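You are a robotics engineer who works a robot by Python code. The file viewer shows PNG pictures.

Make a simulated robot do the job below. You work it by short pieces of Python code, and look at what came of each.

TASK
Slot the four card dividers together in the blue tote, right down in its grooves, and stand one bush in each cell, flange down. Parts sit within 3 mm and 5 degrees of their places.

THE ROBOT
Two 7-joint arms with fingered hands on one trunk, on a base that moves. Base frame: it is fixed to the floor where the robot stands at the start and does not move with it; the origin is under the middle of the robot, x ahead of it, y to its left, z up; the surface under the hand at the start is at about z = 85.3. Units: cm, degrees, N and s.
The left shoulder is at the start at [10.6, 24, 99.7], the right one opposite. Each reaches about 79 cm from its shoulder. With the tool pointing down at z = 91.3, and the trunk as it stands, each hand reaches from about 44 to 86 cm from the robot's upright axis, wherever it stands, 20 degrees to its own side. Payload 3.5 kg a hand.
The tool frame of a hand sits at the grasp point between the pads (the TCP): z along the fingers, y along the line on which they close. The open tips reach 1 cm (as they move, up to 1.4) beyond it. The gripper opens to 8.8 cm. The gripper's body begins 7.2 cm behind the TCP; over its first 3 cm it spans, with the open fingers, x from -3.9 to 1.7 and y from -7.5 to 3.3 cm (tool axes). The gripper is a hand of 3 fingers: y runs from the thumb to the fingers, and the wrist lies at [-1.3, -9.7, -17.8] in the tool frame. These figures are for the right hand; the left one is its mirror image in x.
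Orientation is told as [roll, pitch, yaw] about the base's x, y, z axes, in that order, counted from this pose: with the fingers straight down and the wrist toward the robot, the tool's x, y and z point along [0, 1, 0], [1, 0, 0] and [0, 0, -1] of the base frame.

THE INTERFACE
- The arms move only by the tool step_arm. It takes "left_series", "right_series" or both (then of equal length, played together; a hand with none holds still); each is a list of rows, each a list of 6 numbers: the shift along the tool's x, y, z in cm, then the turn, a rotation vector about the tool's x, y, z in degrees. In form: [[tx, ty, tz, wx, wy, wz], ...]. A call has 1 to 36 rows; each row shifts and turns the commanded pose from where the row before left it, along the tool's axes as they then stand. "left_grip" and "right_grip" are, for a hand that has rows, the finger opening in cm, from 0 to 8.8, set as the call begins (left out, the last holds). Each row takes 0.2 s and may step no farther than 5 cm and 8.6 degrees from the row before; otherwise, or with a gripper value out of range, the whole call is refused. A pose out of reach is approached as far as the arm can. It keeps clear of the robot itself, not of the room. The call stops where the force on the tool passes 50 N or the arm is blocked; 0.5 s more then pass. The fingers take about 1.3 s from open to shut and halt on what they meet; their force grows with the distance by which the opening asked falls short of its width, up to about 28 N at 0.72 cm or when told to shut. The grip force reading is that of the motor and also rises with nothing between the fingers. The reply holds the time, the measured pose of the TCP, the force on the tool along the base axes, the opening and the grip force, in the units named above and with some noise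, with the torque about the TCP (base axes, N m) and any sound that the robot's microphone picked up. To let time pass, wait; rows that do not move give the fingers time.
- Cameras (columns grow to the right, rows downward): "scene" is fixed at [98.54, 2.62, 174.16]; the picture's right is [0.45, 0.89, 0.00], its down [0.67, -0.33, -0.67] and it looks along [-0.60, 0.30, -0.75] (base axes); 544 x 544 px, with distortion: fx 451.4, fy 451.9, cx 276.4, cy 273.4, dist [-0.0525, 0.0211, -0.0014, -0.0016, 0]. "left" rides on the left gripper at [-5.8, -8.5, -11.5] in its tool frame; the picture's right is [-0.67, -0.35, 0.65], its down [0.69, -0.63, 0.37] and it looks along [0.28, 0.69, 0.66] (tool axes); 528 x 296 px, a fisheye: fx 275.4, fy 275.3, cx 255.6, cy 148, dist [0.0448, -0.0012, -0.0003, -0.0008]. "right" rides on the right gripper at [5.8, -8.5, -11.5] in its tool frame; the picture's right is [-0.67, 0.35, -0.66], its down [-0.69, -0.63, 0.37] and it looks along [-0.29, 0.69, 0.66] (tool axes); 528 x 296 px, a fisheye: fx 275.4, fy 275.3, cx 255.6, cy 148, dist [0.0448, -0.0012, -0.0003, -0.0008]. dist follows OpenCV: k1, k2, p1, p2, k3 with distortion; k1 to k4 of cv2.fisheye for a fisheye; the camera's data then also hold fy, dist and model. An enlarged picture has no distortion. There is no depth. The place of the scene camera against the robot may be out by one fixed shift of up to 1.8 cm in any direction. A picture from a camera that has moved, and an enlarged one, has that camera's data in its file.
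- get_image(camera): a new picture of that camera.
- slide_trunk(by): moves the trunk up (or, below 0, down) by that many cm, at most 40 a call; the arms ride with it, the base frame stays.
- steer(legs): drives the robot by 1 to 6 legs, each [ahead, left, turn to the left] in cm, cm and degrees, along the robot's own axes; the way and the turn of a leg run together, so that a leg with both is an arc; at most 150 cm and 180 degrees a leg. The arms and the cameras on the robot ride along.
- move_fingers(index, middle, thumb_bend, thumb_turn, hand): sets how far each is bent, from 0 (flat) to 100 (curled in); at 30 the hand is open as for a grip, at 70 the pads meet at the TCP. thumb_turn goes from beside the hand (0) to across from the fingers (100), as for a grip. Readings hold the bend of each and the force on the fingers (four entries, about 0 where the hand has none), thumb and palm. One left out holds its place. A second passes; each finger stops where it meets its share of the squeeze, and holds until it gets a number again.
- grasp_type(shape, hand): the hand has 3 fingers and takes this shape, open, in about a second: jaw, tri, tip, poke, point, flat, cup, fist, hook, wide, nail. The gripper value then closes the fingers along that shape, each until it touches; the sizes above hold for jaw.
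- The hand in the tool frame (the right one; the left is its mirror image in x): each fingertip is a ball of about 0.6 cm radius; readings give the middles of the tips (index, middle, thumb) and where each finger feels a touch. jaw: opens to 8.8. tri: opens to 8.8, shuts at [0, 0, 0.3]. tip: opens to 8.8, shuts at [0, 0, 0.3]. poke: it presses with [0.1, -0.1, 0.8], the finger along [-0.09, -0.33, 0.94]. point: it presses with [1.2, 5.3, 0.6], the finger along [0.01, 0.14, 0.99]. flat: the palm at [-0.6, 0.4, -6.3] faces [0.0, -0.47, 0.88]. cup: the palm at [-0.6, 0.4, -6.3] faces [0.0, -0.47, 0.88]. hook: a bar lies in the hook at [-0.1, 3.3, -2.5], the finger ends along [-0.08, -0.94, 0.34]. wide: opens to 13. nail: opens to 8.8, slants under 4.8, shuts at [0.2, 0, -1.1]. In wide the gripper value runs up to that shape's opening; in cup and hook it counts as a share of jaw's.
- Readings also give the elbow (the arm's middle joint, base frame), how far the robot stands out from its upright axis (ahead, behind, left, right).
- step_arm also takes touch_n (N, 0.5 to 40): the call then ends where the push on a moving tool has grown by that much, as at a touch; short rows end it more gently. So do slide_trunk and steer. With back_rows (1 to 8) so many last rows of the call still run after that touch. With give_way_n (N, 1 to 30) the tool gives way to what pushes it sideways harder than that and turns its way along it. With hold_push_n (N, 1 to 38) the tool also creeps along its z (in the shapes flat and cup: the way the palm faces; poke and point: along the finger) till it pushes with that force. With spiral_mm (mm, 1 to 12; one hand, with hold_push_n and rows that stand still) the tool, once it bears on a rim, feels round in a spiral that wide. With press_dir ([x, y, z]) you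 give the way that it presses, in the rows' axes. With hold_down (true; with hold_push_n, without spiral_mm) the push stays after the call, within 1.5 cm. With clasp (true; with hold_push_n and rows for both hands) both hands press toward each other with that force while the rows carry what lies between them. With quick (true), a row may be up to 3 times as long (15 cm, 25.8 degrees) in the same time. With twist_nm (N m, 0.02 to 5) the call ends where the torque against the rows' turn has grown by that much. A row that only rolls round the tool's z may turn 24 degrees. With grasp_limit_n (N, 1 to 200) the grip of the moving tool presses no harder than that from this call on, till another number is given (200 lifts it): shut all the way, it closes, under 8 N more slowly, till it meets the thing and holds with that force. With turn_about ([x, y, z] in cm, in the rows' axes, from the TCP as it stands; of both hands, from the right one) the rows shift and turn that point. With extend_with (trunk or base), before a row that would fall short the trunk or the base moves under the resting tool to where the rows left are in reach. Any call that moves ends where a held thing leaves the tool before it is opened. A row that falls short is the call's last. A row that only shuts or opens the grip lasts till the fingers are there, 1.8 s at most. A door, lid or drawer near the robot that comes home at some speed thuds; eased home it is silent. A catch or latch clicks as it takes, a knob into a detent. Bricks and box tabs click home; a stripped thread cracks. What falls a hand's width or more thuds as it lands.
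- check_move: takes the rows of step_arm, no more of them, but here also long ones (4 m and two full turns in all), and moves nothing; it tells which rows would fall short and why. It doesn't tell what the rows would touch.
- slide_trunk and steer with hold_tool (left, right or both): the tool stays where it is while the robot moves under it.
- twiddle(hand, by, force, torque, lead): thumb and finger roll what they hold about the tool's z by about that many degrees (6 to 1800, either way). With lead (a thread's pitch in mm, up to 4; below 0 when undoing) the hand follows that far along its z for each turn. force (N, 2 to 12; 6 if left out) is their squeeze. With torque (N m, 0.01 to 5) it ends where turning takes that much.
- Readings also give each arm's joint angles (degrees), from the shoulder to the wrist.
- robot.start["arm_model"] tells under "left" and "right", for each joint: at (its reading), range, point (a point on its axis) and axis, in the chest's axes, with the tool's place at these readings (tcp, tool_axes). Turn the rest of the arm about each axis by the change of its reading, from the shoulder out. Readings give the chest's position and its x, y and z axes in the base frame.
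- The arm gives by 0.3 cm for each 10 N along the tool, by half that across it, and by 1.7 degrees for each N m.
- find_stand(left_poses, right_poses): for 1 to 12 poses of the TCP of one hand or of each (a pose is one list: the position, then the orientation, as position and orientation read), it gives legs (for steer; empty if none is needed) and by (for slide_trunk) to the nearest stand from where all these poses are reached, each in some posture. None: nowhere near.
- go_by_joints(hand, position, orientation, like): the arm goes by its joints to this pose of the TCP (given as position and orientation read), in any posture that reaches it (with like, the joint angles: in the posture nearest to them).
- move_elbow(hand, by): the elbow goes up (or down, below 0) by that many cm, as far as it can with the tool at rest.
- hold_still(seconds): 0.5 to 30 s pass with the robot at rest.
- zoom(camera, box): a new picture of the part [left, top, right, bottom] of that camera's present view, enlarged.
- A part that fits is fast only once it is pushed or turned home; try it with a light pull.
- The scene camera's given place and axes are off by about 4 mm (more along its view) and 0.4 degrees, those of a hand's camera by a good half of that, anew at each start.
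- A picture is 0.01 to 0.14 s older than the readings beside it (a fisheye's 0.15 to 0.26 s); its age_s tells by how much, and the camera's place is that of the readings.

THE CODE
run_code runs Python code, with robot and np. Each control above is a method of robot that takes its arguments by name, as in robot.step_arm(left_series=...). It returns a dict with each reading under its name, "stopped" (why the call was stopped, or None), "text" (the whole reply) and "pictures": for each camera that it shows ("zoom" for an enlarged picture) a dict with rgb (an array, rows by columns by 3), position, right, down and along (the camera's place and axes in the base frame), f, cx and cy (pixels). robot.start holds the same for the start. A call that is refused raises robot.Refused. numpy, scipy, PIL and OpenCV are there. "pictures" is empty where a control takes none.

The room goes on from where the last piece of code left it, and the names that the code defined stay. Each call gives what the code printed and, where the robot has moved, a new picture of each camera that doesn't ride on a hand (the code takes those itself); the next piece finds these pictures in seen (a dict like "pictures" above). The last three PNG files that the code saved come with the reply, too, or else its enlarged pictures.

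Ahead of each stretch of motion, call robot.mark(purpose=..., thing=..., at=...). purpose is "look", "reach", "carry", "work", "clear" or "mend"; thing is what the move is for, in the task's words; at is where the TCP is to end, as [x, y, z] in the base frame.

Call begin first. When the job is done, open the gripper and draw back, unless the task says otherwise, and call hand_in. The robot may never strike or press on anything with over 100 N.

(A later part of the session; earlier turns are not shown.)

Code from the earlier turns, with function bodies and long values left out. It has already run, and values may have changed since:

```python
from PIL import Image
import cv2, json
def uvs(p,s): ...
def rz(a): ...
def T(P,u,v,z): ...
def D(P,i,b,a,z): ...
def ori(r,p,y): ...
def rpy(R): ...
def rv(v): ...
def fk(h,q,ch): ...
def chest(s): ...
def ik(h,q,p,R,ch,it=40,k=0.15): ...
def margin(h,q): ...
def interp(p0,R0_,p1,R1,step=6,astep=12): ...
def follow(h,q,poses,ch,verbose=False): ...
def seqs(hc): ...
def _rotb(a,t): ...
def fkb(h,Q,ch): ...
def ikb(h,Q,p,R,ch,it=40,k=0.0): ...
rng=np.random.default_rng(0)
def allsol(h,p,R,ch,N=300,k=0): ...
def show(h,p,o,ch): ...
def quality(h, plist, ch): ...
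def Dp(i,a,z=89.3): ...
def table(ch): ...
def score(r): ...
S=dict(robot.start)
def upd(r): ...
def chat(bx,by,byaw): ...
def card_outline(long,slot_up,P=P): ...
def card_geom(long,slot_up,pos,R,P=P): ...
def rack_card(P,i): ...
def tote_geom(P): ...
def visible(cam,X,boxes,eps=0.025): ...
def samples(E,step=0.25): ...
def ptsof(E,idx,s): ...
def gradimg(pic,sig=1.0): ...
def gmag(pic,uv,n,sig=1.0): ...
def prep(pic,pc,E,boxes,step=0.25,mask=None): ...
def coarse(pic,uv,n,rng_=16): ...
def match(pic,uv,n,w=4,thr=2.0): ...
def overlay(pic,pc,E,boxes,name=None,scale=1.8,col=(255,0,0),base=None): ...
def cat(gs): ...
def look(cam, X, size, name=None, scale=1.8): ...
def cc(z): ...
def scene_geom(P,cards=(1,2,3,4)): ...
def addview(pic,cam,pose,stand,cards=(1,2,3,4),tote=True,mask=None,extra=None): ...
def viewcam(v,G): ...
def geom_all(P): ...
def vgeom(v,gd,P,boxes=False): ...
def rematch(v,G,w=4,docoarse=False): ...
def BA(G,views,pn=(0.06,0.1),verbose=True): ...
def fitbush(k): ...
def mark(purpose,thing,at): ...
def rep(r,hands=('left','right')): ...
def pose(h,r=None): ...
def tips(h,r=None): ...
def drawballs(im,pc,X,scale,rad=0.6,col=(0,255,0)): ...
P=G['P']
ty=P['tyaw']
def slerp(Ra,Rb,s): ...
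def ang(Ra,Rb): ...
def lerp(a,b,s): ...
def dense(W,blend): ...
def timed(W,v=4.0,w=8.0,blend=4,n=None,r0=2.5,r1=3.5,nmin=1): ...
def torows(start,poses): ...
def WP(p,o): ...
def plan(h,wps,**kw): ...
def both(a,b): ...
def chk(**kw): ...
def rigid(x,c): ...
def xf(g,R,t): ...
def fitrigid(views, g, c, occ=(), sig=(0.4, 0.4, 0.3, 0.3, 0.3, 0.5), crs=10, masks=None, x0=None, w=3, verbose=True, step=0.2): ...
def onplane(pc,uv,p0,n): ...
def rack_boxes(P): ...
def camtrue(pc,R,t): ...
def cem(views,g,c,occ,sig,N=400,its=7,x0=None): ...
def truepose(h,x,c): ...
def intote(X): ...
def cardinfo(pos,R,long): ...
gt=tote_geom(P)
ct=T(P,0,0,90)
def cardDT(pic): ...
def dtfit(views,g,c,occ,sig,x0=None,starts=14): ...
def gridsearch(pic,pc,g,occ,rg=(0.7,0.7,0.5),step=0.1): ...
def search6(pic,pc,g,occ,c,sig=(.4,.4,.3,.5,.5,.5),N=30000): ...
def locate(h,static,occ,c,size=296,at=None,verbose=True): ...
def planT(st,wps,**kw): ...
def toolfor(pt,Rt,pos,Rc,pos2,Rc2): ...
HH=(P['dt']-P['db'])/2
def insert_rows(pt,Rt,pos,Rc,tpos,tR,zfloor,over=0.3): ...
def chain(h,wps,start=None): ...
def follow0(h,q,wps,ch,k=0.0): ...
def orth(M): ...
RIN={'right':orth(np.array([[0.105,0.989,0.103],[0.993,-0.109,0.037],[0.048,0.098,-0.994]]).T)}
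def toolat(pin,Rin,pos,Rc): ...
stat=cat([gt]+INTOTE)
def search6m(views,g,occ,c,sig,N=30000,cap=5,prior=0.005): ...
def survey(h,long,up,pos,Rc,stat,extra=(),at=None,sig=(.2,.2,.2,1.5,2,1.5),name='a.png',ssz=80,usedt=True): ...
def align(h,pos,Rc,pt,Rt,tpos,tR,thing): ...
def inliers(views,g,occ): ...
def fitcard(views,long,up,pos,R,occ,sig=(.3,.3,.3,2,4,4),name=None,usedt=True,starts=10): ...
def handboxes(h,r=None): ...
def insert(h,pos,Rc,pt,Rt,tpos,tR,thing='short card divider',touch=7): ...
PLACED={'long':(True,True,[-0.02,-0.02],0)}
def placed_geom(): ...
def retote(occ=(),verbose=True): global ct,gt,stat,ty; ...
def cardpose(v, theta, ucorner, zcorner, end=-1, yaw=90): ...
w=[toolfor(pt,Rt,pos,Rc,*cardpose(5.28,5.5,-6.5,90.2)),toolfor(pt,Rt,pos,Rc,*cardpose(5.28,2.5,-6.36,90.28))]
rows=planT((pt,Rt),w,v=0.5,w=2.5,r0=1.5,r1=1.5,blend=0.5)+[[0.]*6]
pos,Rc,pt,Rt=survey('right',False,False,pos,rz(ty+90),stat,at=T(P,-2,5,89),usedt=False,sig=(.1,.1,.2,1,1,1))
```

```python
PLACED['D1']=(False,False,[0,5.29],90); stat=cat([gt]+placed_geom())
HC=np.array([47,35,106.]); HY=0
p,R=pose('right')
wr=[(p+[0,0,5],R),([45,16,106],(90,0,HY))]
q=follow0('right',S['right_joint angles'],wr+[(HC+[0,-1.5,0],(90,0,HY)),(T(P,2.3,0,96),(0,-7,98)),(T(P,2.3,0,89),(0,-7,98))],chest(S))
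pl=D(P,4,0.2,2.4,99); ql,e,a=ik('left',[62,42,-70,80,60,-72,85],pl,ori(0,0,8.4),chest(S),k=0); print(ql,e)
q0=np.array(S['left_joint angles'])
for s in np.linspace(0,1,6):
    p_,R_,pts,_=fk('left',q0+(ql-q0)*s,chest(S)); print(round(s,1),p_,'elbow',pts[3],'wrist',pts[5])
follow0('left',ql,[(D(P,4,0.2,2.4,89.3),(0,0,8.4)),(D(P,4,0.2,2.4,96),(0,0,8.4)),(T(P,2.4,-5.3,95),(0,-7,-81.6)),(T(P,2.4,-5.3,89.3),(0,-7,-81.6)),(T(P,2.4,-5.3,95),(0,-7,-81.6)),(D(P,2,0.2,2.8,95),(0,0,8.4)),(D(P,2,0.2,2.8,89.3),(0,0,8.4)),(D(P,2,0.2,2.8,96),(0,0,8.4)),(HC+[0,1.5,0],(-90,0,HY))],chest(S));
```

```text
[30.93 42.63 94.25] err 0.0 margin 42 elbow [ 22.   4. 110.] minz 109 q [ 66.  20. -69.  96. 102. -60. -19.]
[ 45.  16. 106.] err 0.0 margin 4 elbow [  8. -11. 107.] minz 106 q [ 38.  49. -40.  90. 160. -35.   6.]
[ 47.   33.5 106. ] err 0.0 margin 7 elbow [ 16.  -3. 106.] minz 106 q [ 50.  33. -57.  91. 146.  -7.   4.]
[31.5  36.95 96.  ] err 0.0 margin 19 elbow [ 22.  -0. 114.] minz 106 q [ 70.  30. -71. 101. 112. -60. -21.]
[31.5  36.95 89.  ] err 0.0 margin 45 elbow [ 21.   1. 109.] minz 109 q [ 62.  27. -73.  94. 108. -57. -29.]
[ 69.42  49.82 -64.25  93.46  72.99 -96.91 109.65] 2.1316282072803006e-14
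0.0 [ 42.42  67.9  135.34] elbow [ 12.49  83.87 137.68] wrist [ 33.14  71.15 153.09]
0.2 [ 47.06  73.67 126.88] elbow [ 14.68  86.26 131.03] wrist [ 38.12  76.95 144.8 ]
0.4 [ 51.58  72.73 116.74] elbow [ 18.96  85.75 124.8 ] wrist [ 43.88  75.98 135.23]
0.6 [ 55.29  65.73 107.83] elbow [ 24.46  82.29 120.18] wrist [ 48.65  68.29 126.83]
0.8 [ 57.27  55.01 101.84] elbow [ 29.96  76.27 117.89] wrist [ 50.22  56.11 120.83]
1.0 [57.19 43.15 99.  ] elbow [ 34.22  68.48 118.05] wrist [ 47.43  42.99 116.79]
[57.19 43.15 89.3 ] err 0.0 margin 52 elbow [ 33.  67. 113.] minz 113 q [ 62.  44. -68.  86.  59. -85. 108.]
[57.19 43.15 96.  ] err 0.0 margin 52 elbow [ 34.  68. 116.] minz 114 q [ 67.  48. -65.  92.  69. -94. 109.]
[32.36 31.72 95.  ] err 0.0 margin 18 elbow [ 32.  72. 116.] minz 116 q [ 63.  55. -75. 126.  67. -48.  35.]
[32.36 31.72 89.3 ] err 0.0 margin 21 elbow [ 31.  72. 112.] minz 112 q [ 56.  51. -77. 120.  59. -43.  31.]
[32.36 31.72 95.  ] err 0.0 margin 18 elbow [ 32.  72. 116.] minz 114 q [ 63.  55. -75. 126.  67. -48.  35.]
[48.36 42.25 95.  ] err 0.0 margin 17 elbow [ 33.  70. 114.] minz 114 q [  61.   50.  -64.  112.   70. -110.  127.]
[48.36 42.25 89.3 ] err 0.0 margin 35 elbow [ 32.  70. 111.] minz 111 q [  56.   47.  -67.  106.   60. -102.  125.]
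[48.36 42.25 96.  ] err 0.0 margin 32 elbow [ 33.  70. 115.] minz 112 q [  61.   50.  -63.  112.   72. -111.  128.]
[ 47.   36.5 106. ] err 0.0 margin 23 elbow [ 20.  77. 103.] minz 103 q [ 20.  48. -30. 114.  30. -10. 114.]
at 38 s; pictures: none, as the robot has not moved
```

```python
def follow1(h,q,wps,ch,k=0.0):
    p,R,_,_=fk(h,q,ch); wm=999; ez=999; we=0; mj=0; qs=[]
    for p1,o in wps:
        p1,R1=WP(p1,o)
        for pp,RR in interp(p,R,p1,R1,4,8):
            q0=q; q,e,a=ik(h,q,pp,RR,ch,it=4,k=k); wm=min(wm,margin(h,q)); ez=min(ez,fk(h,q,ch)[2][3,2]); we=max(we,e); mj=max(mj,np.abs(q-q0).max())
        p,R=p1,R1; qs.append(q)
    return dict(m=round(wm),ez=round(ez),e=round(we,1),jump=round(mj)),qs
def HR(h,phi,yaw,tilt=0): return rz(yaw)@rv([tilt,0,0])@rv([0,phi,0])@ori(90 if h=='right' else -90,0,0)
qL=np.array([56,47,-67,106,60,-102,125.]); p,R=pose('right'); CH=chest(S)
for hc in([47,35,106],[47,33,112]):
 for phi in(-45,-25,0,25):
  for yaw in(-15,0,12):
    hc=np.array(hc,float); ax=rz(yaw)@[0,1,0]
    a,qa=follow1('right',np.array(S['right_joint angles']),[(p+[0,0,5],R),(hc-ax*17,HR('right',phi,yaw)),(hc-ax*1.5,HR('right',phi,yaw)),(T(P,2.3,0,96),(0,-7,98))],CH)
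    b,qb=follow1('left',qL,[(D(P,2,0.2,2.8,96),(0,0,8.4)),(hc+ax*1.5,HR('left',phi,yaw)),(hc+ax*12,HR('left',phi,yaw))],CH)
    print(hc,phi,yaw,'R',a,qa[2][4:].round(0),round(ang(HR('right',phi,yaw),ori(0,-7,98))),'L',b,qb[1][4:].round(0),round(ang(HR('left',phi,yaw),ori(0,0,8.4))))
```

```text
[ 47.  35. 106.] -45 -15 R {'m': 3, 'ez': 96, 'e': np.float64(0.0), 'jump': 6} [151. -33. -57.] 102 L {'m': 23, 'ez': 106, 'e': np.float64(0.0), 'jump': 13} [ 7. 55. 77.] 108
[ 47.  35. 106.] -45 0 R {'m': 0, 'ez': 98, 'e': np.float64(0.5), 'jump': 8} [151. -56. -40.] 95 L {'m': 20, 'ez': 98, 'e': np.float64(0.0), 'jump': 12} [-20.  34.  96.] 102
[ 47.  35. 106.] -45 12 R {'m': 0, 'ez': 105, 'e': np.float64(80.5), 'jump': 57} [ 164. -155.  -70.] 91 L {'m': 18, 'ez': 93, 'e': np.float64(0.0), 'jump': 18} [-57.  29. 117.] 97
[ 47.  35. 106.] -25 -15 R {'m': 14, 'ez': 97, 'e': np.float64(0.0), 'jump': 6} [138.  -9. -34.] 114 L {'m': 24, 'ez': 111, 'e': np.float64(0.0), 'jump': 14} [33. 42. 81.] 100
[ 47.  35. 106.] -25 0 R {'m': 0, 'ez': 100, 'e': np.float64(0.1), 'jump': 7} [151. -31. -27.] 106 L {'m': 21, 'ez': 100, 'e': np.float64(0.0), 'jump': 11} [  1.  13. 106.] 95
[ 47.  35. 106.] -25 12 R {'m': 0, 'ez': 101, 'e': np.float64(0.5), 'jump': 9} [148. -56. -12.] 100 L {'m': 18, 'ez': 96, 'e': np.float64(0.0), 'jump': 12} [-33.  -0. 133.] 92
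[ 47.  35. 106.] 0 -15 R {'m': 24, 'ez': 103, 'e': np.float64(0.0), 'jump': 9} [138.  24.  -3.] 130 L {'m': 20, 'ez': 102, 'e': np.float64(0.0), 'jump': 25} [127. -27.  28.] 92
[ 47.  35. 106.] 0 0 R {'m': 6, 'ez': 106, 'e': np.float64(0.0), 'jump': 8} [145.  -8.   5.] 121 L {'m': 23, 'ez': 103, 'e': np.float64(0.0), 'jump': 9} [ 30. -10. 114.] 90
[ 47.  35. 106.] 0 12 R {'m': 0, 'ez': 106, 'e': np.float64(0.2), 'jump': 8} [149. -33.  12.] 114 L {'m': 19, 'ez': 99, 'e': np.float64(0.0), 'jump': 8} [  1. -26. 141.] 90
[ 47.  35. 106.] 25 -15 R {'m': 14, 'ez': 107, 'e': np.float64(0.0), 'jump': 11} [150.  33.  31.] 147 L {'m': 30, 'ez': 106, 'e': np.float64(0.0), 'jump': 10} [106. -36.  80.] 90
[ 47.  35. 106.] 25 0 R {'m': 11, 'ez': 109, 'e': np.float64(0.0), 'jump': 8} [141.   0.  47.] 137 L {'m': 25, 'ez': 104, 'e': np.float64(0.0), 'jump': 25} [ 57. -32. 126.] 91
[ 47.  35. 106.] 25 12 R {'m': 0, 'ez': 109, 'e': np.float64(0.1), 'jump': 8} [149. -27.  43.] 130 L {'m': 15, 'ez': 101, 'e': np.float64(0.0), 'jump': 8} [ 31. -45. 152.] 93
[ 47.  33. 112.] -45 -15 R {'m': 6, 'ez': 98, 'e': np.float64(0.0), 'jump': 6} [146. -23. -49.] 102 L {'m': 22, 'ez': 109, 'e': np.float64(0.0), 'jump': 12} [17. 45. 78.] 108
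[ 47.  33. 112.] -45 0 R {'m': 0, 'ez': 100, 'e': np.float64(0.4), 'jump': 8} [150. -48. -33.] 95 L {'m': 19, 'ez': 100, 'e': np.float64(0.0), 'jump': 11} [-12.  21. 100.] 102
[ 47.  33. 112.] -45 12 R {'m': 0, 'ez': 101, 'e': np.float64(0.9), 'jump': 11} [146. -74. -17.] 91 L {'m': 16, 'ez': 95, 'e': np.float64(0.0), 'jump': 14} [-48.  10. 127.] 97
[ 47.  33. 112.] -25 -15 R {'m': 16, 'ez': 101, 'e': np.float64(0.0), 'jump': 8} [136.   4. -24.] 114 L {'m': 23, 'ez': 113, 'e': np.float64(0.0), 'jump': 14} [44. 34. 79.] 100
[ 47.  33. 112.] -25 0 R {'m': 0, 'ez': 103, 'e': np.float64(0.1), 'jump': 7} [150. -23. -19.] 106 L {'m': 20, 'ez': 102, 'e': np.float64(0.0), 'jump': 10} [  9.   1. 109.] 95
[ 47.  33. 112.] -25 12 R {'m': 0, 'ez': 103, 'e': np.float64(0.5), 'jump': 9} [147. -50.  -4.] 100 L {'m': 16, 'ez': 99, 'e': np.float64(0.0), 'jump': 9} [-20. -16. 135.] 92
[ 47.  33. 112.] 0 -15 R {'m': 21, 'ez': 106, 'e': np.float64(0.0), 'jump': 10} [143.  30.   3.] 130 L {'m': 26, 'ez': 105, 'e': np.float64(0.0), 'jump': 16} [113. -20.  48.] 92
[ 47.  33. 112.] 0 0 R {'m': 5, 'ez': 108, 'e': np.float64(0.0), 'jump': 8} [145.  -3.  14.] 121 L {'m': 21, 'ez': 103, 'e': np.float64(0.0), 'jump': 9} [ 35. -23. 120.] 90
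[ 47.  33. 112.] 0 12 R {'m': 0, 'ez': 108, 'e': np.float64(0.2), 'jump': 8} [147. -31.  21.] 114 L {'m': 12, 'ez': 101, 'e': np.float64(0.0), 'jump': 7} [ 11. -40. 145.] 90
[ 47.  33. 112.] 25 -15 R {'m': 11, 'ez': 108, 'e': np.float64(0.0), 'jump': 12} [153.  32.  41.] 147 L {'m': 29, 'ez': 107, 'e': np.float64(0.0), 'jump': 10} [ 98. -41.  97.] 90
[ 47.  33. 112.] 25 0 R {'m': 9, 'ez': 109, 'e': np.float64(0.0), 'jump': 8} [140.  -1.  56.] 137 L {'m': 22, 'ez': 106, 'e': np.float64(0.0), 'jump': 12} [ 58. -44. 136.] 91
[ 47.  33. 112.] 25 12 R {'m': 0, 'ez': 109, 'e': np.float64(0.1), 'jump': 8} [147. -29.  53.] 130 L {'m': 9, 'ez': 104, 'e': np.float64(0.0), 'jump': 8} [ 38. -58. 160.] 93
at 38 s; pictures: none, as the robot has not moved
```

```python
HC=np.array([47,35,106.]); HY=-13; HPH=3; HAX=rz(HY)@[0,1,0]
p,R=pose('right'); wait=HC-HAX*18
wr=[(p+[0,0,5],R),(wait,HR('right',HPH,HY))]
follow0('right',S['right_joint angles'],wr+[(HC-HAX*1.5,HR('right',HPH,HY))],chest(S))
rows=[[0.]*6]+plan('right',wr,blend=2.5,v=4,w=8.3,r0=3,r1=3); print(len(rows),chk(right_series=rows))
mark('clear','short card divider',wait)
r=rep(robot.step_arm(right_series=rows,right_grip=1.8),['right'])
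look('scene',[T(P,0,0,88.5)],125,'a.png',1.7);
```

```text
[30.93 42.63 94.25] err 0.0 margin 42 elbow [ 22.   4. 110.] minz 109 q [ 66.  20. -69.  96. 102. -60. -19.]
[ 42.95  17.46 106.  ] err 0.0 margin 21 elbow [  5. -12. 107.] minz 104 q [ 33.  55. -44. 107. 143.  -5.  10.]
[ 46.66  33.54 106.  ] err 0.0 margin 22 elbow [ 16.  -5. 108.] minz 108 q [ 54.  37. -67. 101. 141.  22.   2.]
21 True
t 44.4 stopped: None
right pos [42.98, 17.48, 105.8] ori [89.8, 3.0, -13.0] F [-0.8, 0.3, -0.4] T [0.0, -0.02, 0.0] w 1.51 gf 0.0
   tips [[0.45, 1.61, 0.4], [-0.97, 1.46, 0.39], [0.0, -1.61, 0.33]] ff [0.0, 0.0, 0.0, 0.1, 0.0, 0.0] q [32.2, 54.9, -43.2, 108.4, 140.4, -4.5, 12.8] elbow [4.81, -12.51, 107.47]
  * right joints allow a turn about the tool's z of : [120.0, -100.0]
at 44 s; pictures: scene, a.png
```

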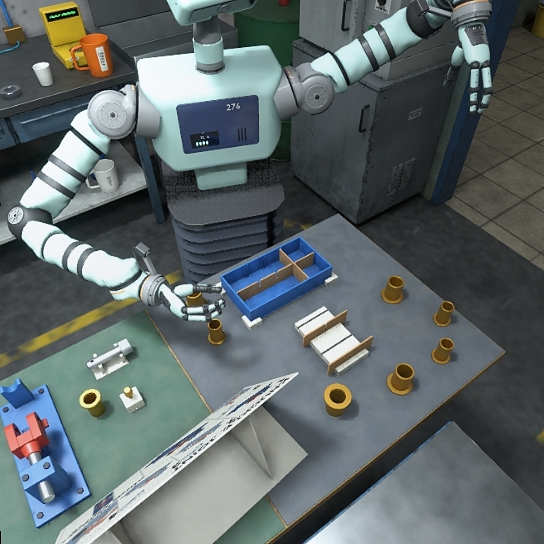

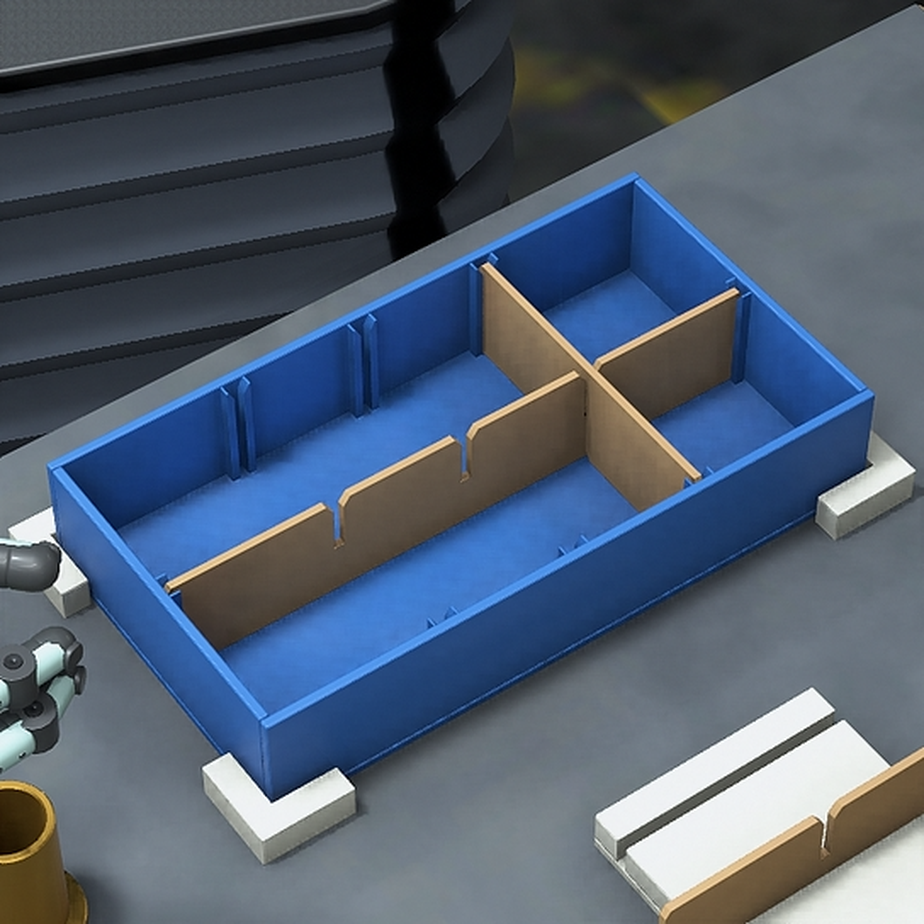

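```python
RY=P['a4']
pl=D(P,4,0.2,2.2,98.5); ql,e,a=ik('left',[62,42,-70,80,60,-72,85],pl,ori(0,0,RY),chest(S),k=0)
mark('reach','short card divider',D(P,4,0.2,2.2,89.2))
r=rep(robot.go_by_joints(hand='left',position=pl.tolist(),orientation=[0,0,RY],like=ql.tolist()),['left'])
rk=cat([rack_card(P,i) for i in(2,4)]); c4=D(P,4,0,2.2,89.2)
V,pc,x=locate('left',rk,rack_boxes(P)+handboxes('left'),c4,220,at=D(P,3,1,-1,88.5))
im=overlay(V,pc,rk[0],list(rk[1])+rack_boxes(P)+handboxes('left')); drawballs(im,cc(V),tips('left'),1.8,0.5); Image.fromarray(im).save('a.png')
zr=look('left',tips('left'),220); im=cv2.resize(zr['rgb'],None,fx=1.7,fy=1.7,interpolation=cv2.INTER_CUBIC); drawballs(im,cc(zr),tips('left'),1.7,0.5); Image.fromarray(im).save('b.png')
```

```text
t 47.4 stopped: None
left pos [57.19, 43.12, 98.46] ori [0.0, 0.0, 8.4] F [-0.1, 0.3, 0.3] T [0.01, 0.0, 0.01] w 8.78 gf 0.0
   tips [[-0.57, 4.83, 0.19], [0.88, 5.04, 0.35], [0.02, -5.01, 0.13]] ff [0.0, 0.0, 0.0, 0.0, 0.1, 0.0] q [67.4, 49.2, -62.0, 94.5, 71.9, -98.8, 110.2] elbow [34.2, 68.41, 117.25]
fit [ 0.05  0.34  0.3  -0.32  1.03 -0.21] sd [0.   0.01 0.02 0.21 0.08 0.04] n/med [(355, 0.24)]
at 47 s; pictures: scene, a.png, b.png
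```

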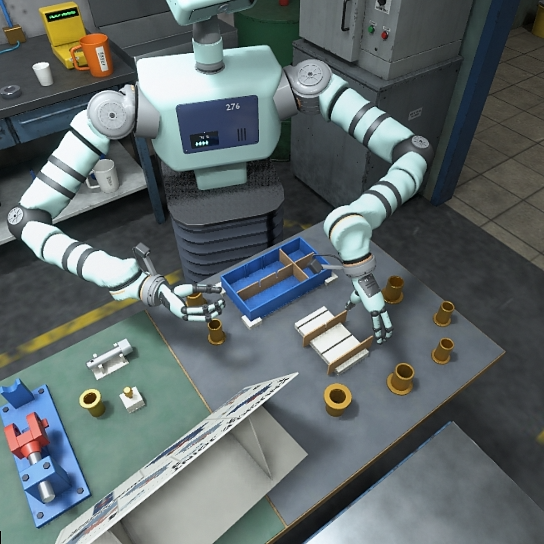

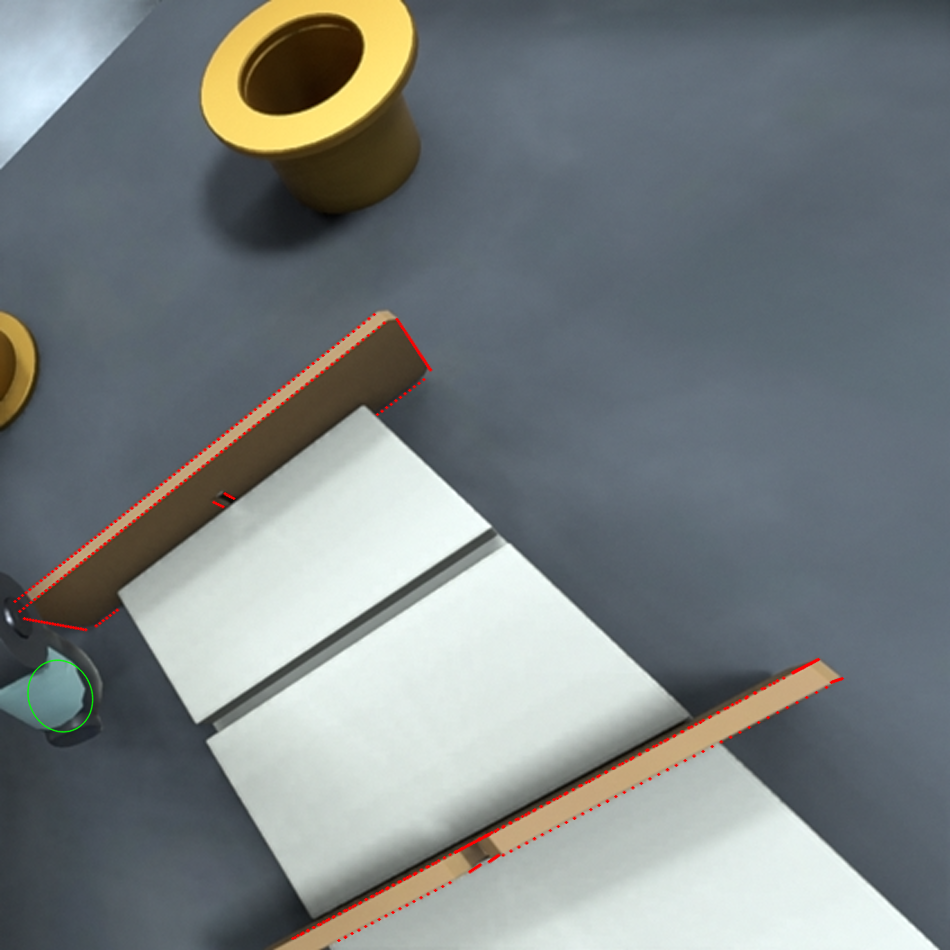

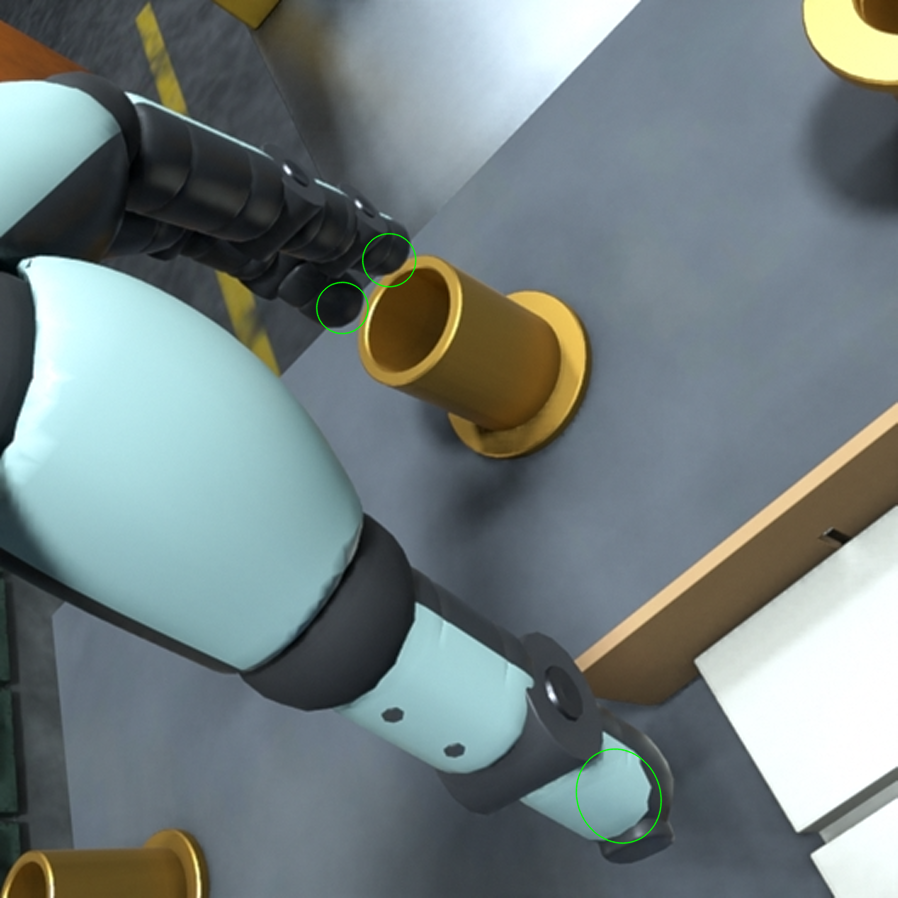

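```python
Z=[[0.]*6]
tgt=D(P,4,0.2,2.2,89.2)+[0.1,0.34,0.2]
rows=plan('left',[(tgt,(0,0,RY))],nmin=8)+Z; print(len(rows),chk(left_series=rows))
mark('reach','short card divider',tgt)
r=rep(robot.step_arm(left_series=rows,left_grip=1.8),['left'])
V,pc,x=locate('left',rk,rack_boxes(P)+handboxes('left'),c4,280,at=D(P,3,2,-1,88.5))
im=overlay(V,pc,rk[0],list(rk[1])+rack_boxes(P)+handboxes('left')); drawballs(im,cc(V),tips('left'),1.8,0.5); Image.fromarray(im).save('a.png')
pt,Rt=truepose('left',x,c4); print('card point in tool',(c4-pt)@Rt,rpy(Rt))
```

```text
9 True
t 49.4 stopped: None
left pos [57.26, 43.21, 89.43] ori [0.0, 0.1, 8.4] F [0.4, -0.9, 0.5] T [0.0, 0.03, 0.0] w 1.82 gf 0.1
   tips [[-0.55, 1.31, 0.25], [0.82, 1.42, 0.3], [0.01, -1.28, 0.2]] ff [0.0, 0.0, 0.0, 0.0, 0.0, 0.1] q [60.6, 44.5, -66.3, 87.6, 59.2, -87.4, 108.2] elbow [33.11, 67.46, 112.95]
  * left joints allow a turn about the tool's z of : [120.0, -60.0]
fit [-0.05  0.42  0.17  0.03  0.47  0.03] sd [0.01 0.01 0.03 0.27 0.1  0.16] n/med [(149, 0.25)]
card point in tool [ 0.17 -0.26  0.06] [-0.1  -0.36  8.37]
at 50 s; pictures: scene, a.png
```

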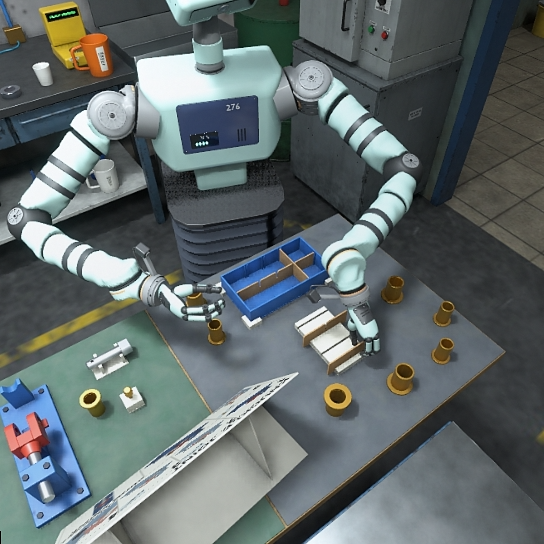

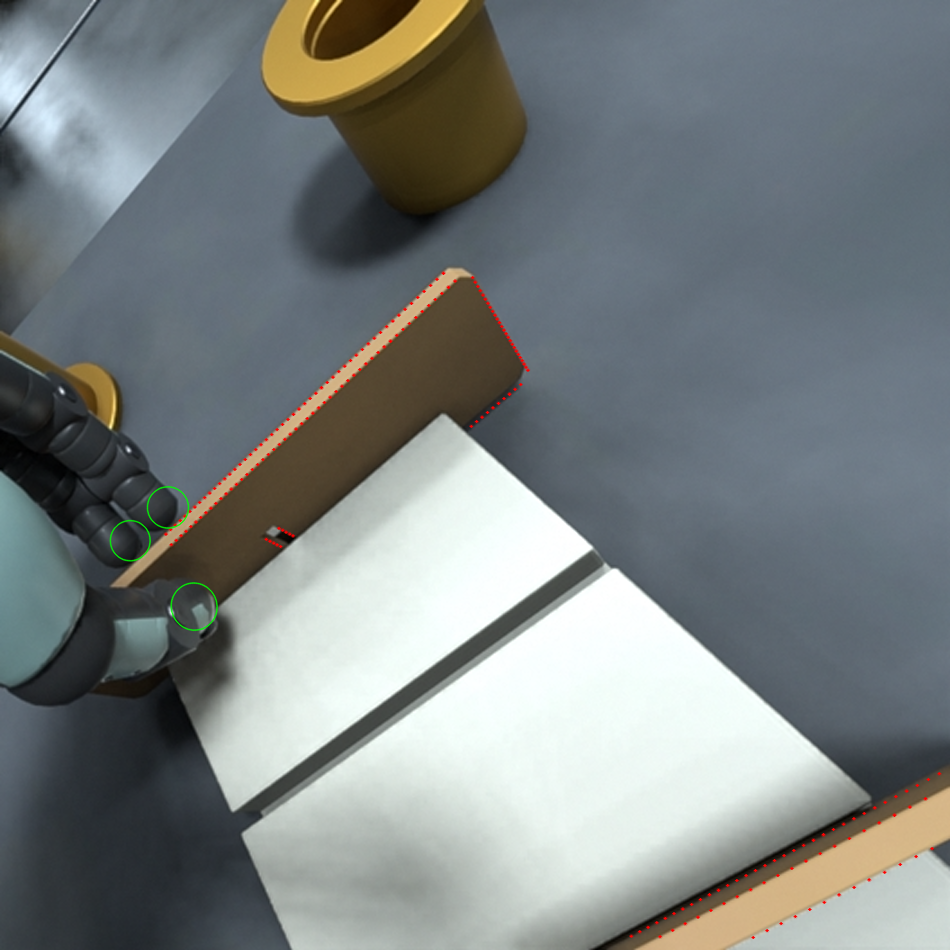

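```python
mark('reach','short card divider',pose('left')[0])
r=rep(robot.step_arm(left_series=[[0.1,-0.12,0.0,0,0,0]]+Z*3,left_grip=0,grasp_limit_n=18),['left'])
RIN['left']=orth(np.array([[0,0.99,0.13],[0.999,0,-0.035],[-0.035,0.13,-0.99]]).T)
p,R=pose('left'); pos,Rc=cardpose(-5.3,-2.5,-6.3,90.9,yaw=-90)
tp,tR=toolat([-2.15,-0.2,1.3],RIN['left'],pos,Rc); tp=tp+[0.1,0.4,0.15]
wps=[(p+[0,0,7.2],R),(tp+[0,0,1.6],tR),(tp,tR)]
follow0('left',S['left_joint angles'],wps,chest(S))
rows=plan('left',wps,blend=[1.6,1.0],v=3.5,r0=4)+Z; print(len(rows))
assert chk(left_series=rows) and r['left_finger forces'][4]>2
mark('carry','short card divider',tp-[0,0,5.4])
r=rep(robot.step_arm(left_series=rows),['left'])
retote(handboxes('left')+card_geom(False,False,pos,Rc)[1])
pos,Rc,pt,Rt=survey('left',False,False,pos,Rc,stat,at=T(P,-2,-5,89),sig=(.4,.4,.3,3,3,4))
```

```text
t 51.1 stopped: None
left pos [57.16, 43.31, 89.49] ori [0.0, 0.0, 8.4] F [-0.5, 0.5, 0.4] T [-0.01, -0.02, 0.01] w 0.0 gf 18.4
   tips [[-0.52, 0.44, 0.29], [0.92, 0.4, 0.33], [-0.07, -0.74, 0.2]] ff [3.0, 1.7, 0.0, 0.1, 4.8, 0.1] q [60.5, 44.6, -66.3, 87.8, 59.1, -87.4, 108.3] elbow [33.19, 67.59, 112.82]
  * left_mean force : [0.01, 0.13, 0.53]
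  * left_touch : [[-0.53, 0.09, 0.3], [0.91, 0.01, 0.31], [0.03, -0.3, 0.23]]
  * right_mean force : [-0.18, -0.07, 0.11]
  * left joints allow a turn about the tool's z of : [120.0, -60.0]
[57.16 43.31 96.69] err 0.0 margin 51 elbow [ 34.  68. 116.] minz 114 q [ 66.  49. -63.  93.  69. -96. 109.]
[32.24 32.05 96.47] err 0.0 margin 16 elbow [ 32.  73. 116.] minz 116 q [ 61.  56. -71. 128.  69. -51.  34.]
[32.24 32.05 94.87] err 0.0 margin 17 elbow [ 32.  73. 115.] minz 115 q [ 59.  55. -71. 127.  67. -49.  33.]
19
t 55.1 stopped: None
left pos [32.31, 31.91, 94.69] ori [0.3, -7.3, -82.2] F [0.8, 1.2, 0.1] T [-0.01, 0.04, 0.0] w 0.0 gf 17.7
   tips [[-1.0, 0.21, 0.24], [1.17, 0.27, 0.33], [-0.05, -0.75, 0.17]] ff [11.8, 7.5, 0.1, 0.0, 19.4, 0.0] q [59.3, 54.8, -72.1, 126.9, 66.2, -49.5, 33.4] elbow [31.79, 72.69, 114.57]
  * left_touch : [[-0.98, -0.11, 0.23], [1.08, 0.02, 0.32], [-0.07, -0.43, 0.16]]
  * left joints allow a turn about the tool's z of : [260.0, -80.0]
fit [ 0.    0.    0.   -0.    0.   -0.02] sd [0.01 0.01 0.   0.01 0.01 0.04] n/med [(664, 0.25)]
fit [ 0.4   0.53  0.16 -0.15  0.09 -0.17] sd [0.   0.01 0.01 0.1  0.08 0.04] n/med [(834, 0.25)]
scores [0.54 0.76 0.76 0.76 0.56 0.62 0.74 0.76 0.76 0.76 0.76 0.55 0.58 0.76] [0.89, 0.58]
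bottom corners (tote u,v,z) [[-6.89, -4.79, 91.39], [5.95, -5.81, 91.08]] top [[-6.76, -4.43, 95.78], [6.09, -5.45, 95.47]]
in tool [-2.32 -0.58  1.01] axes [[-0.073, 0.997, 0.04], [0.997, 0.072, 0.04], [0.037, 0.043, -0.998]] true tool [31.92 31.37 94.52] [  0.41  -7.16 -82.04]
at 55 s; pictures: scene, a.png
```

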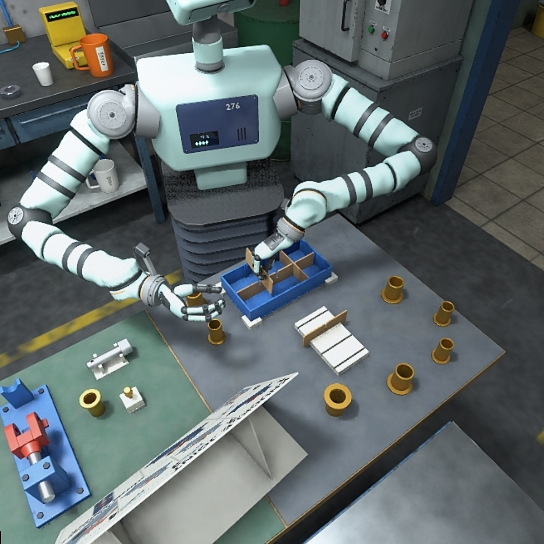

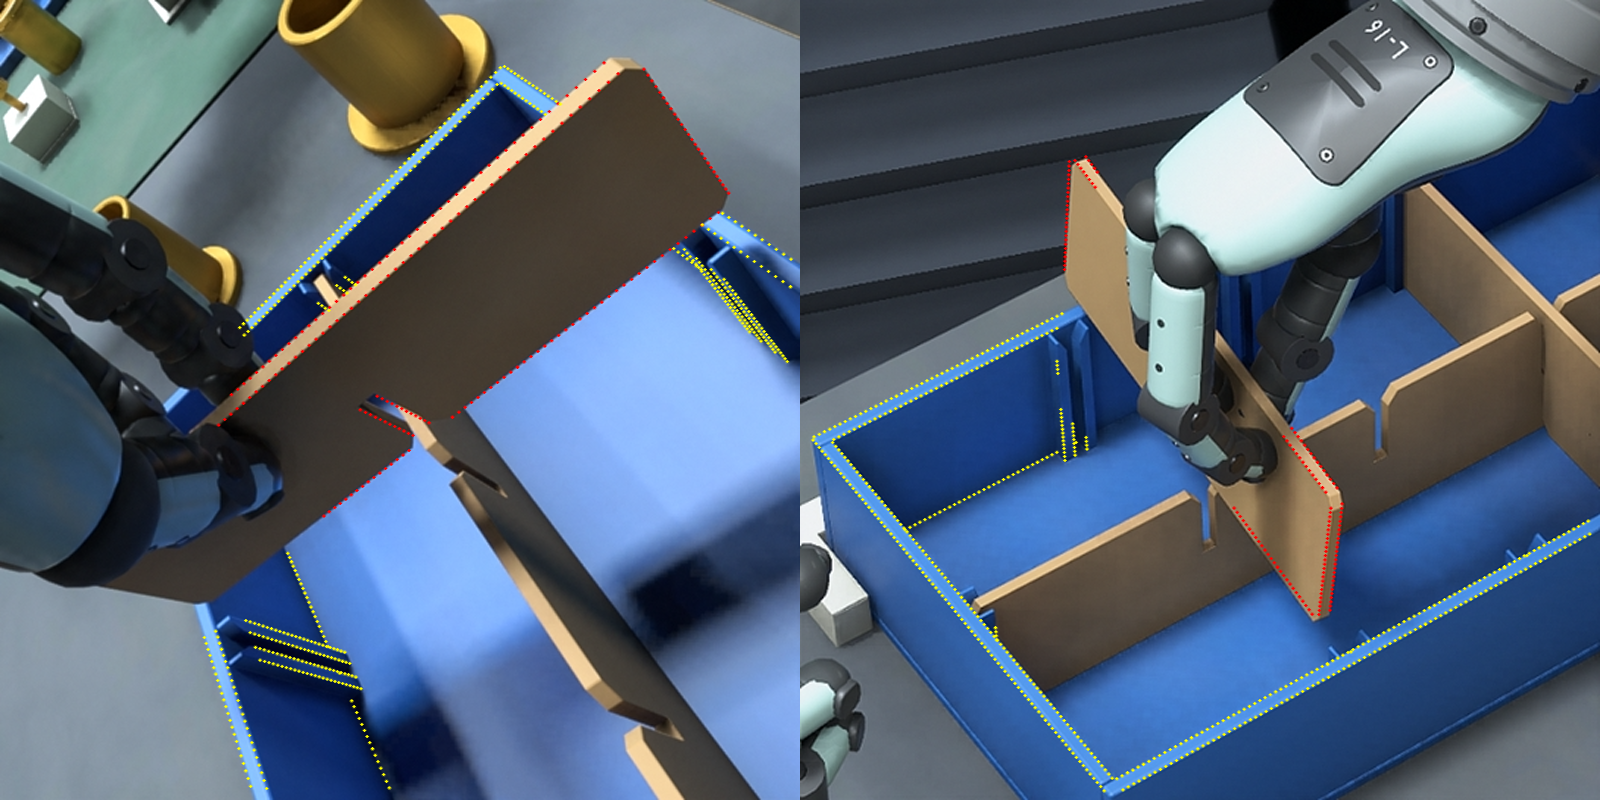

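```python
def align(h,pos,Rc,pt,Rt,tpos,tR,thing):
    tp,tRt=toolfor(pt,Rt,pos,Rc,tpos,tR); rows=planT((pt,Rt),[(tp,tRt)],v=1,w=4,r0=2,r1=2)+Z; assert chk(**{h+'_series':rows})
    mark('carry',thing,tp-[0,0,5]); return rep(robot.step_arm(**{h+'_series':rows}),[h])
tpos,tR=cardpose(-5.31,-2.5,-6.25,90.45,yaw=-90)
align('left',pos,Rc,pt,Rt,tpos,tR,'short card divider')
pos,Rc,pt,Rt=survey('left',False,False,tpos,tR,stat,at=T(P,-2,-5,89),sig=(.2,.2,.2,1.5,1.5,1.5))
```

```text
t 56.4 stopped: None
left pos [32.59, 31.89, 94.49] ori [4.8, -3.1, -77.6] F [-0.7, 0.2, -0.2] T [0.0, 0.01, 0.01] w 0.01 gf 18.4
   tips [[-0.95, 0.37, 0.17], [1.02, 0.46, 0.3], [-0.09, -0.63, 0.2]] ff [11.1, 7.5, 0.1, 0.0, 18.6, 0.0] q [60.5, 51.5, -72.4, 128.5, 61.3, -61.8, 46.2] elbow [32.7, 70.72, 114.26]
  * left_touch : [[-0.8, 0.03, 0.22], [1.03, 0.13, 0.36], [-0.13, -0.34, 0.2]]
  * left joints allow a turn about the tool's z of : [270.0, -70.0]
fit [ 0.4   0.62  0.27 -0.3   0.06 -0.07] sd [0.   0.01 0.01 0.1  0.08 0.04] n/med [(857, 0.26)]
scores [0.39 0.52 0.58 0.54 0.52 0.54 0.58 0.59 0.39 0.58 0.59 0.58 0.54 0.5 ] [0.59, 0.59]
bottom corners (tote u,v,z) [[-6.16, -6.31, 90.77], [6.65, -4.97, 91.03]] top [[-6.24, -6.38, 95.18], [6.57, -5.04, 95.43]]
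in tool [-2.04 -0.26  0.91] axes [[0.024, 0.998, 0.065], [0.997, -0.029, 0.065], [0.067, 0.064, -0.996]] true tool [32.19 31.25 94.19] [  4.92  -2.82 -77.54]
at 56 s; pictures: scene, a.png
```

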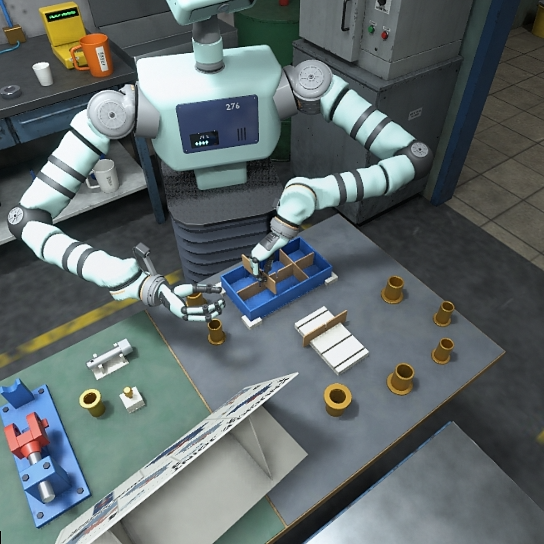

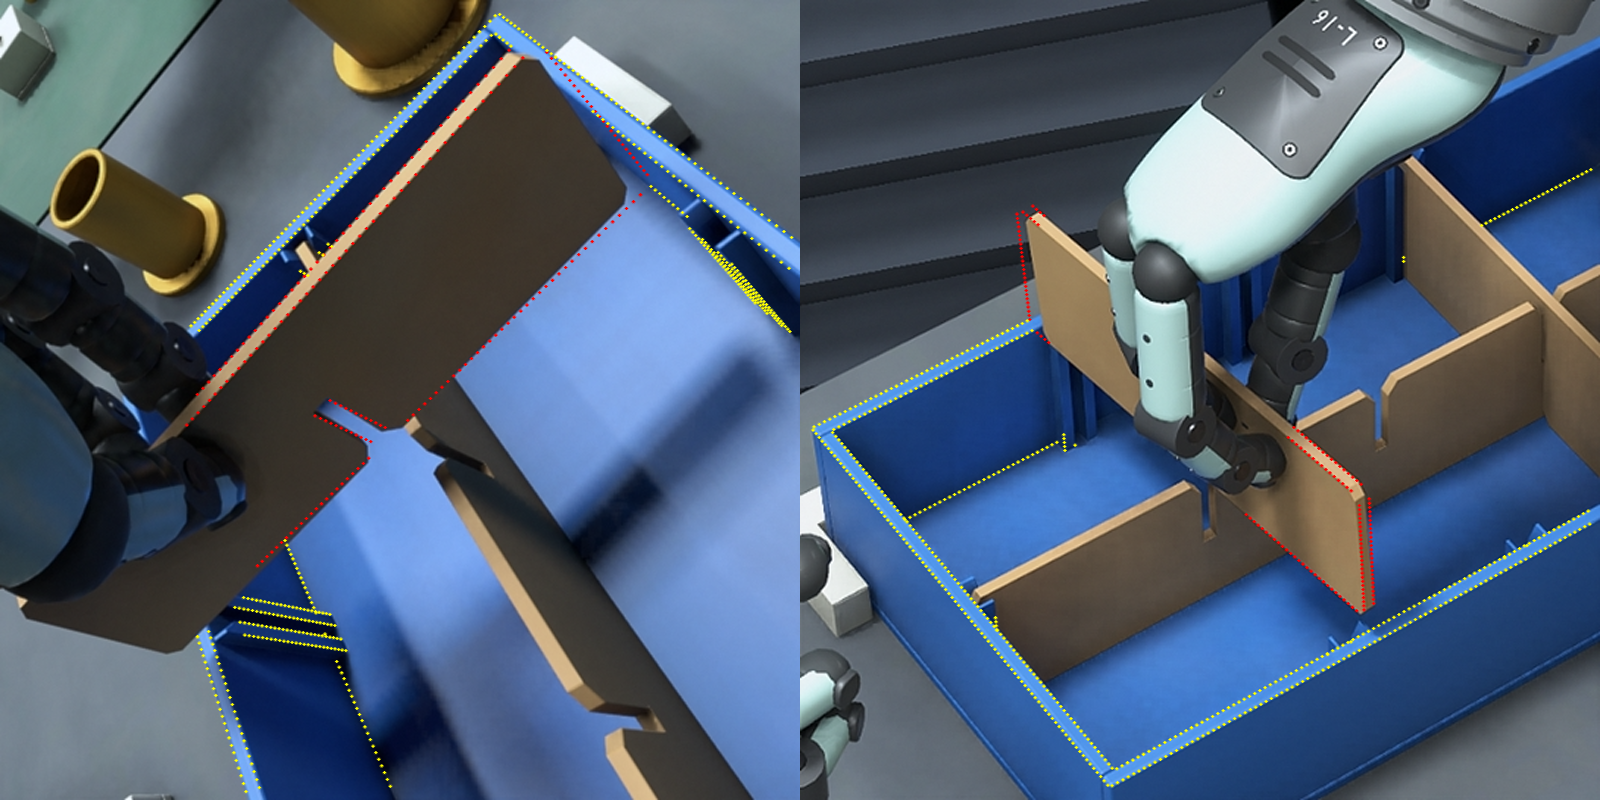

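```python
def survey(h,long,up,pos,Rc,stat,extra=(),at=None,sig=(.2,.2,.2,1.5,2,1.5),name='a.png',ssz=80,usedt=True,tries=3):
    occ=handboxes(h)+card_geom(long,up,pos,Rc)[1]+rack_boxes(P)+list(extra)
    V,pc,x=locate(h,stat,occ,ct,296,at=at); zs=look('scene',[pos],125 if long else ssz)
    V2=look(h,[pos],296 if long else 240); pc2=camtrue(cc(V2),*rigid(x,ct)); views=[(V2,pc2),(zs,cc(zs))]
    oc=handboxes(h)[:5]+list(stat[1])+list(extra); best=None; globals()['VW']=views
    for k in range(tries):
        p_,R_=(pos,Rc) if best is None else (best[1]+rng.normal(size=3)*0.2,best[2])
        p_,R_=fitcard(views,long,up,p_,R_,oc,sig=np.array(sig)*(1+0.5*k),usedt=usedt,starts=5); s=inliers(views,card_geom(long,up,p_,R_),oc)[0]
        if best is None or s>best[0]: best=(s,p_,R_)
        if best[0]>0.74: break
    _,pos,Rc=best; g2=card_geom(long,up,pos,Rc); ims=[]
    for pic,pc in views:
        s_=800/pic['rgb'].shape[0]; im=overlay(pic,pc,g2[0],list(g2[1])+oc,scale=s_); overlay(pic,pc,gt[0],list(g2[1])+oc,scale=s_,col=(255,255,0),base=im); ims.append(im)
    Image.fromarray(np.concatenate(ims,1)).save(name)
    cardinfo(pos,Rc,long); pt,Rt=truepose(h,x,ct); print('in tool',(pos-pt)@Rt,'axes',(Rt.T@Rc).T.round(3).tolist(),'true tool',pt,rpy(Rt))
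    return pos,Rc,pt,Rt
pos,Rc,pt,Rt=survey('left',False,False,pos,Rc,stat,at=T(P,-2,-5,89),sig=(.4,.4,.4,3,3,3))
```

```text
fit [ 0.4   0.62  0.28 -0.27  0.03 -0.07] sd [0.   0.01 0.01 0.1  0.08 0.04] n/med [(852, 0.26)]
scores [0.59 0.58 0.54 0.54 0.46 0.59 0.4  0.42 0.51] [0.58, 0.6]
scores [0.26 0.58 0.56 0.54 0.51 0.41 0.58 0.59 0.59] [0.58, 0.6]
scores [0.47 0.52 0.55 0.55 0.58 0.4  0.46 0.58 0.48] [0.57, 0.6]
bottom corners (tote u,v,z) [[-6.2, -6.34, 90.76], [6.62, -4.96, 91.02]] top [[-6.28, -6.4, 95.17], [6.54, -5.03, 95.42]]
in tool [-2.08 -0.25  0.91] axes [[0.027, 0.998, 0.065], [0.997, -0.031, 0.064], [0.066, 0.063, -0.996]] true tool [32.19 31.25 94.19] [  4.89  -2.84 -77.54]
at 56 s; pictures: a.png
```

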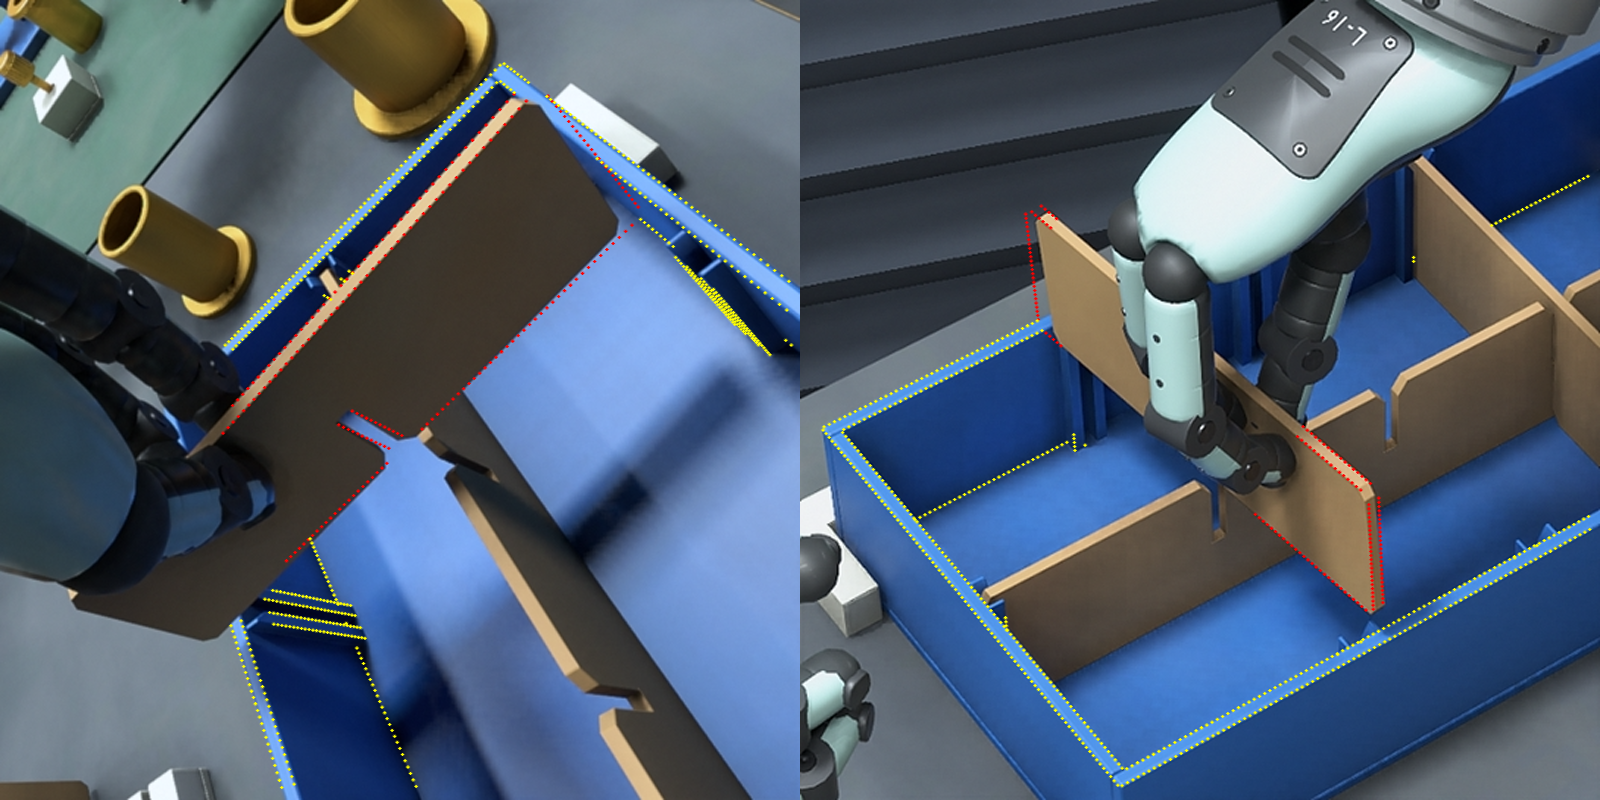

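```python
oc=handboxes('left')[:5]+list(stat[1]); ims=[]
for vw in VW:
    p_,R_=fitcard([vw],False,False,pos+rz(ty)@[0.25,0,-0.2],Rc,oc,sig=(.4,.4,.4,3,3,3),starts=12); cardinfo(p_,R_,False); print('in tool',(p_-pt)@Rt,(Rt.T@R_).T.round(3).tolist())
    g2=card_geom(False,False,p_,R_); ims.append(overlay(vw[0],vw[1],g2[0],g2[1]+oc,scale=800/vw[0]['rgb'].shape[0]))
Image.fromarray(np.concatenate(ims,1)).save('a.png')
```

```text
scores [0.85 0.84 0.85 0.85] [0.85]
bottom corners (tote u,v,z) [[-5.83, -6.85, 90.05], [6.8, -4.59, 91.25]] top [[-6.2, -7.1, 94.44], [6.43, -4.84, 95.63]]
in tool [-1.98 -0.09  1.18] [[0.098, 0.99, 0.099], [0.995, -0.097, -0.013], [-0.003, 0.1, -0.995]]
scores [0.94 0.94 0.95 0.94] [0.95]
bottom corners (tote u,v,z) [[-5.8, -6.13, 90.51], [7.01, -5.16, 91.46]] top [[-6.12, -6.22, 94.9], [6.69, -5.26, 95.85]]
in tool [-1.8  -0.22  0.85] [[-0.004, 0.998, 0.066], [1.0, 0.003, 0.011], [0.011, 0.066, -0.998]]
at 56 s; pictures: a.png
```

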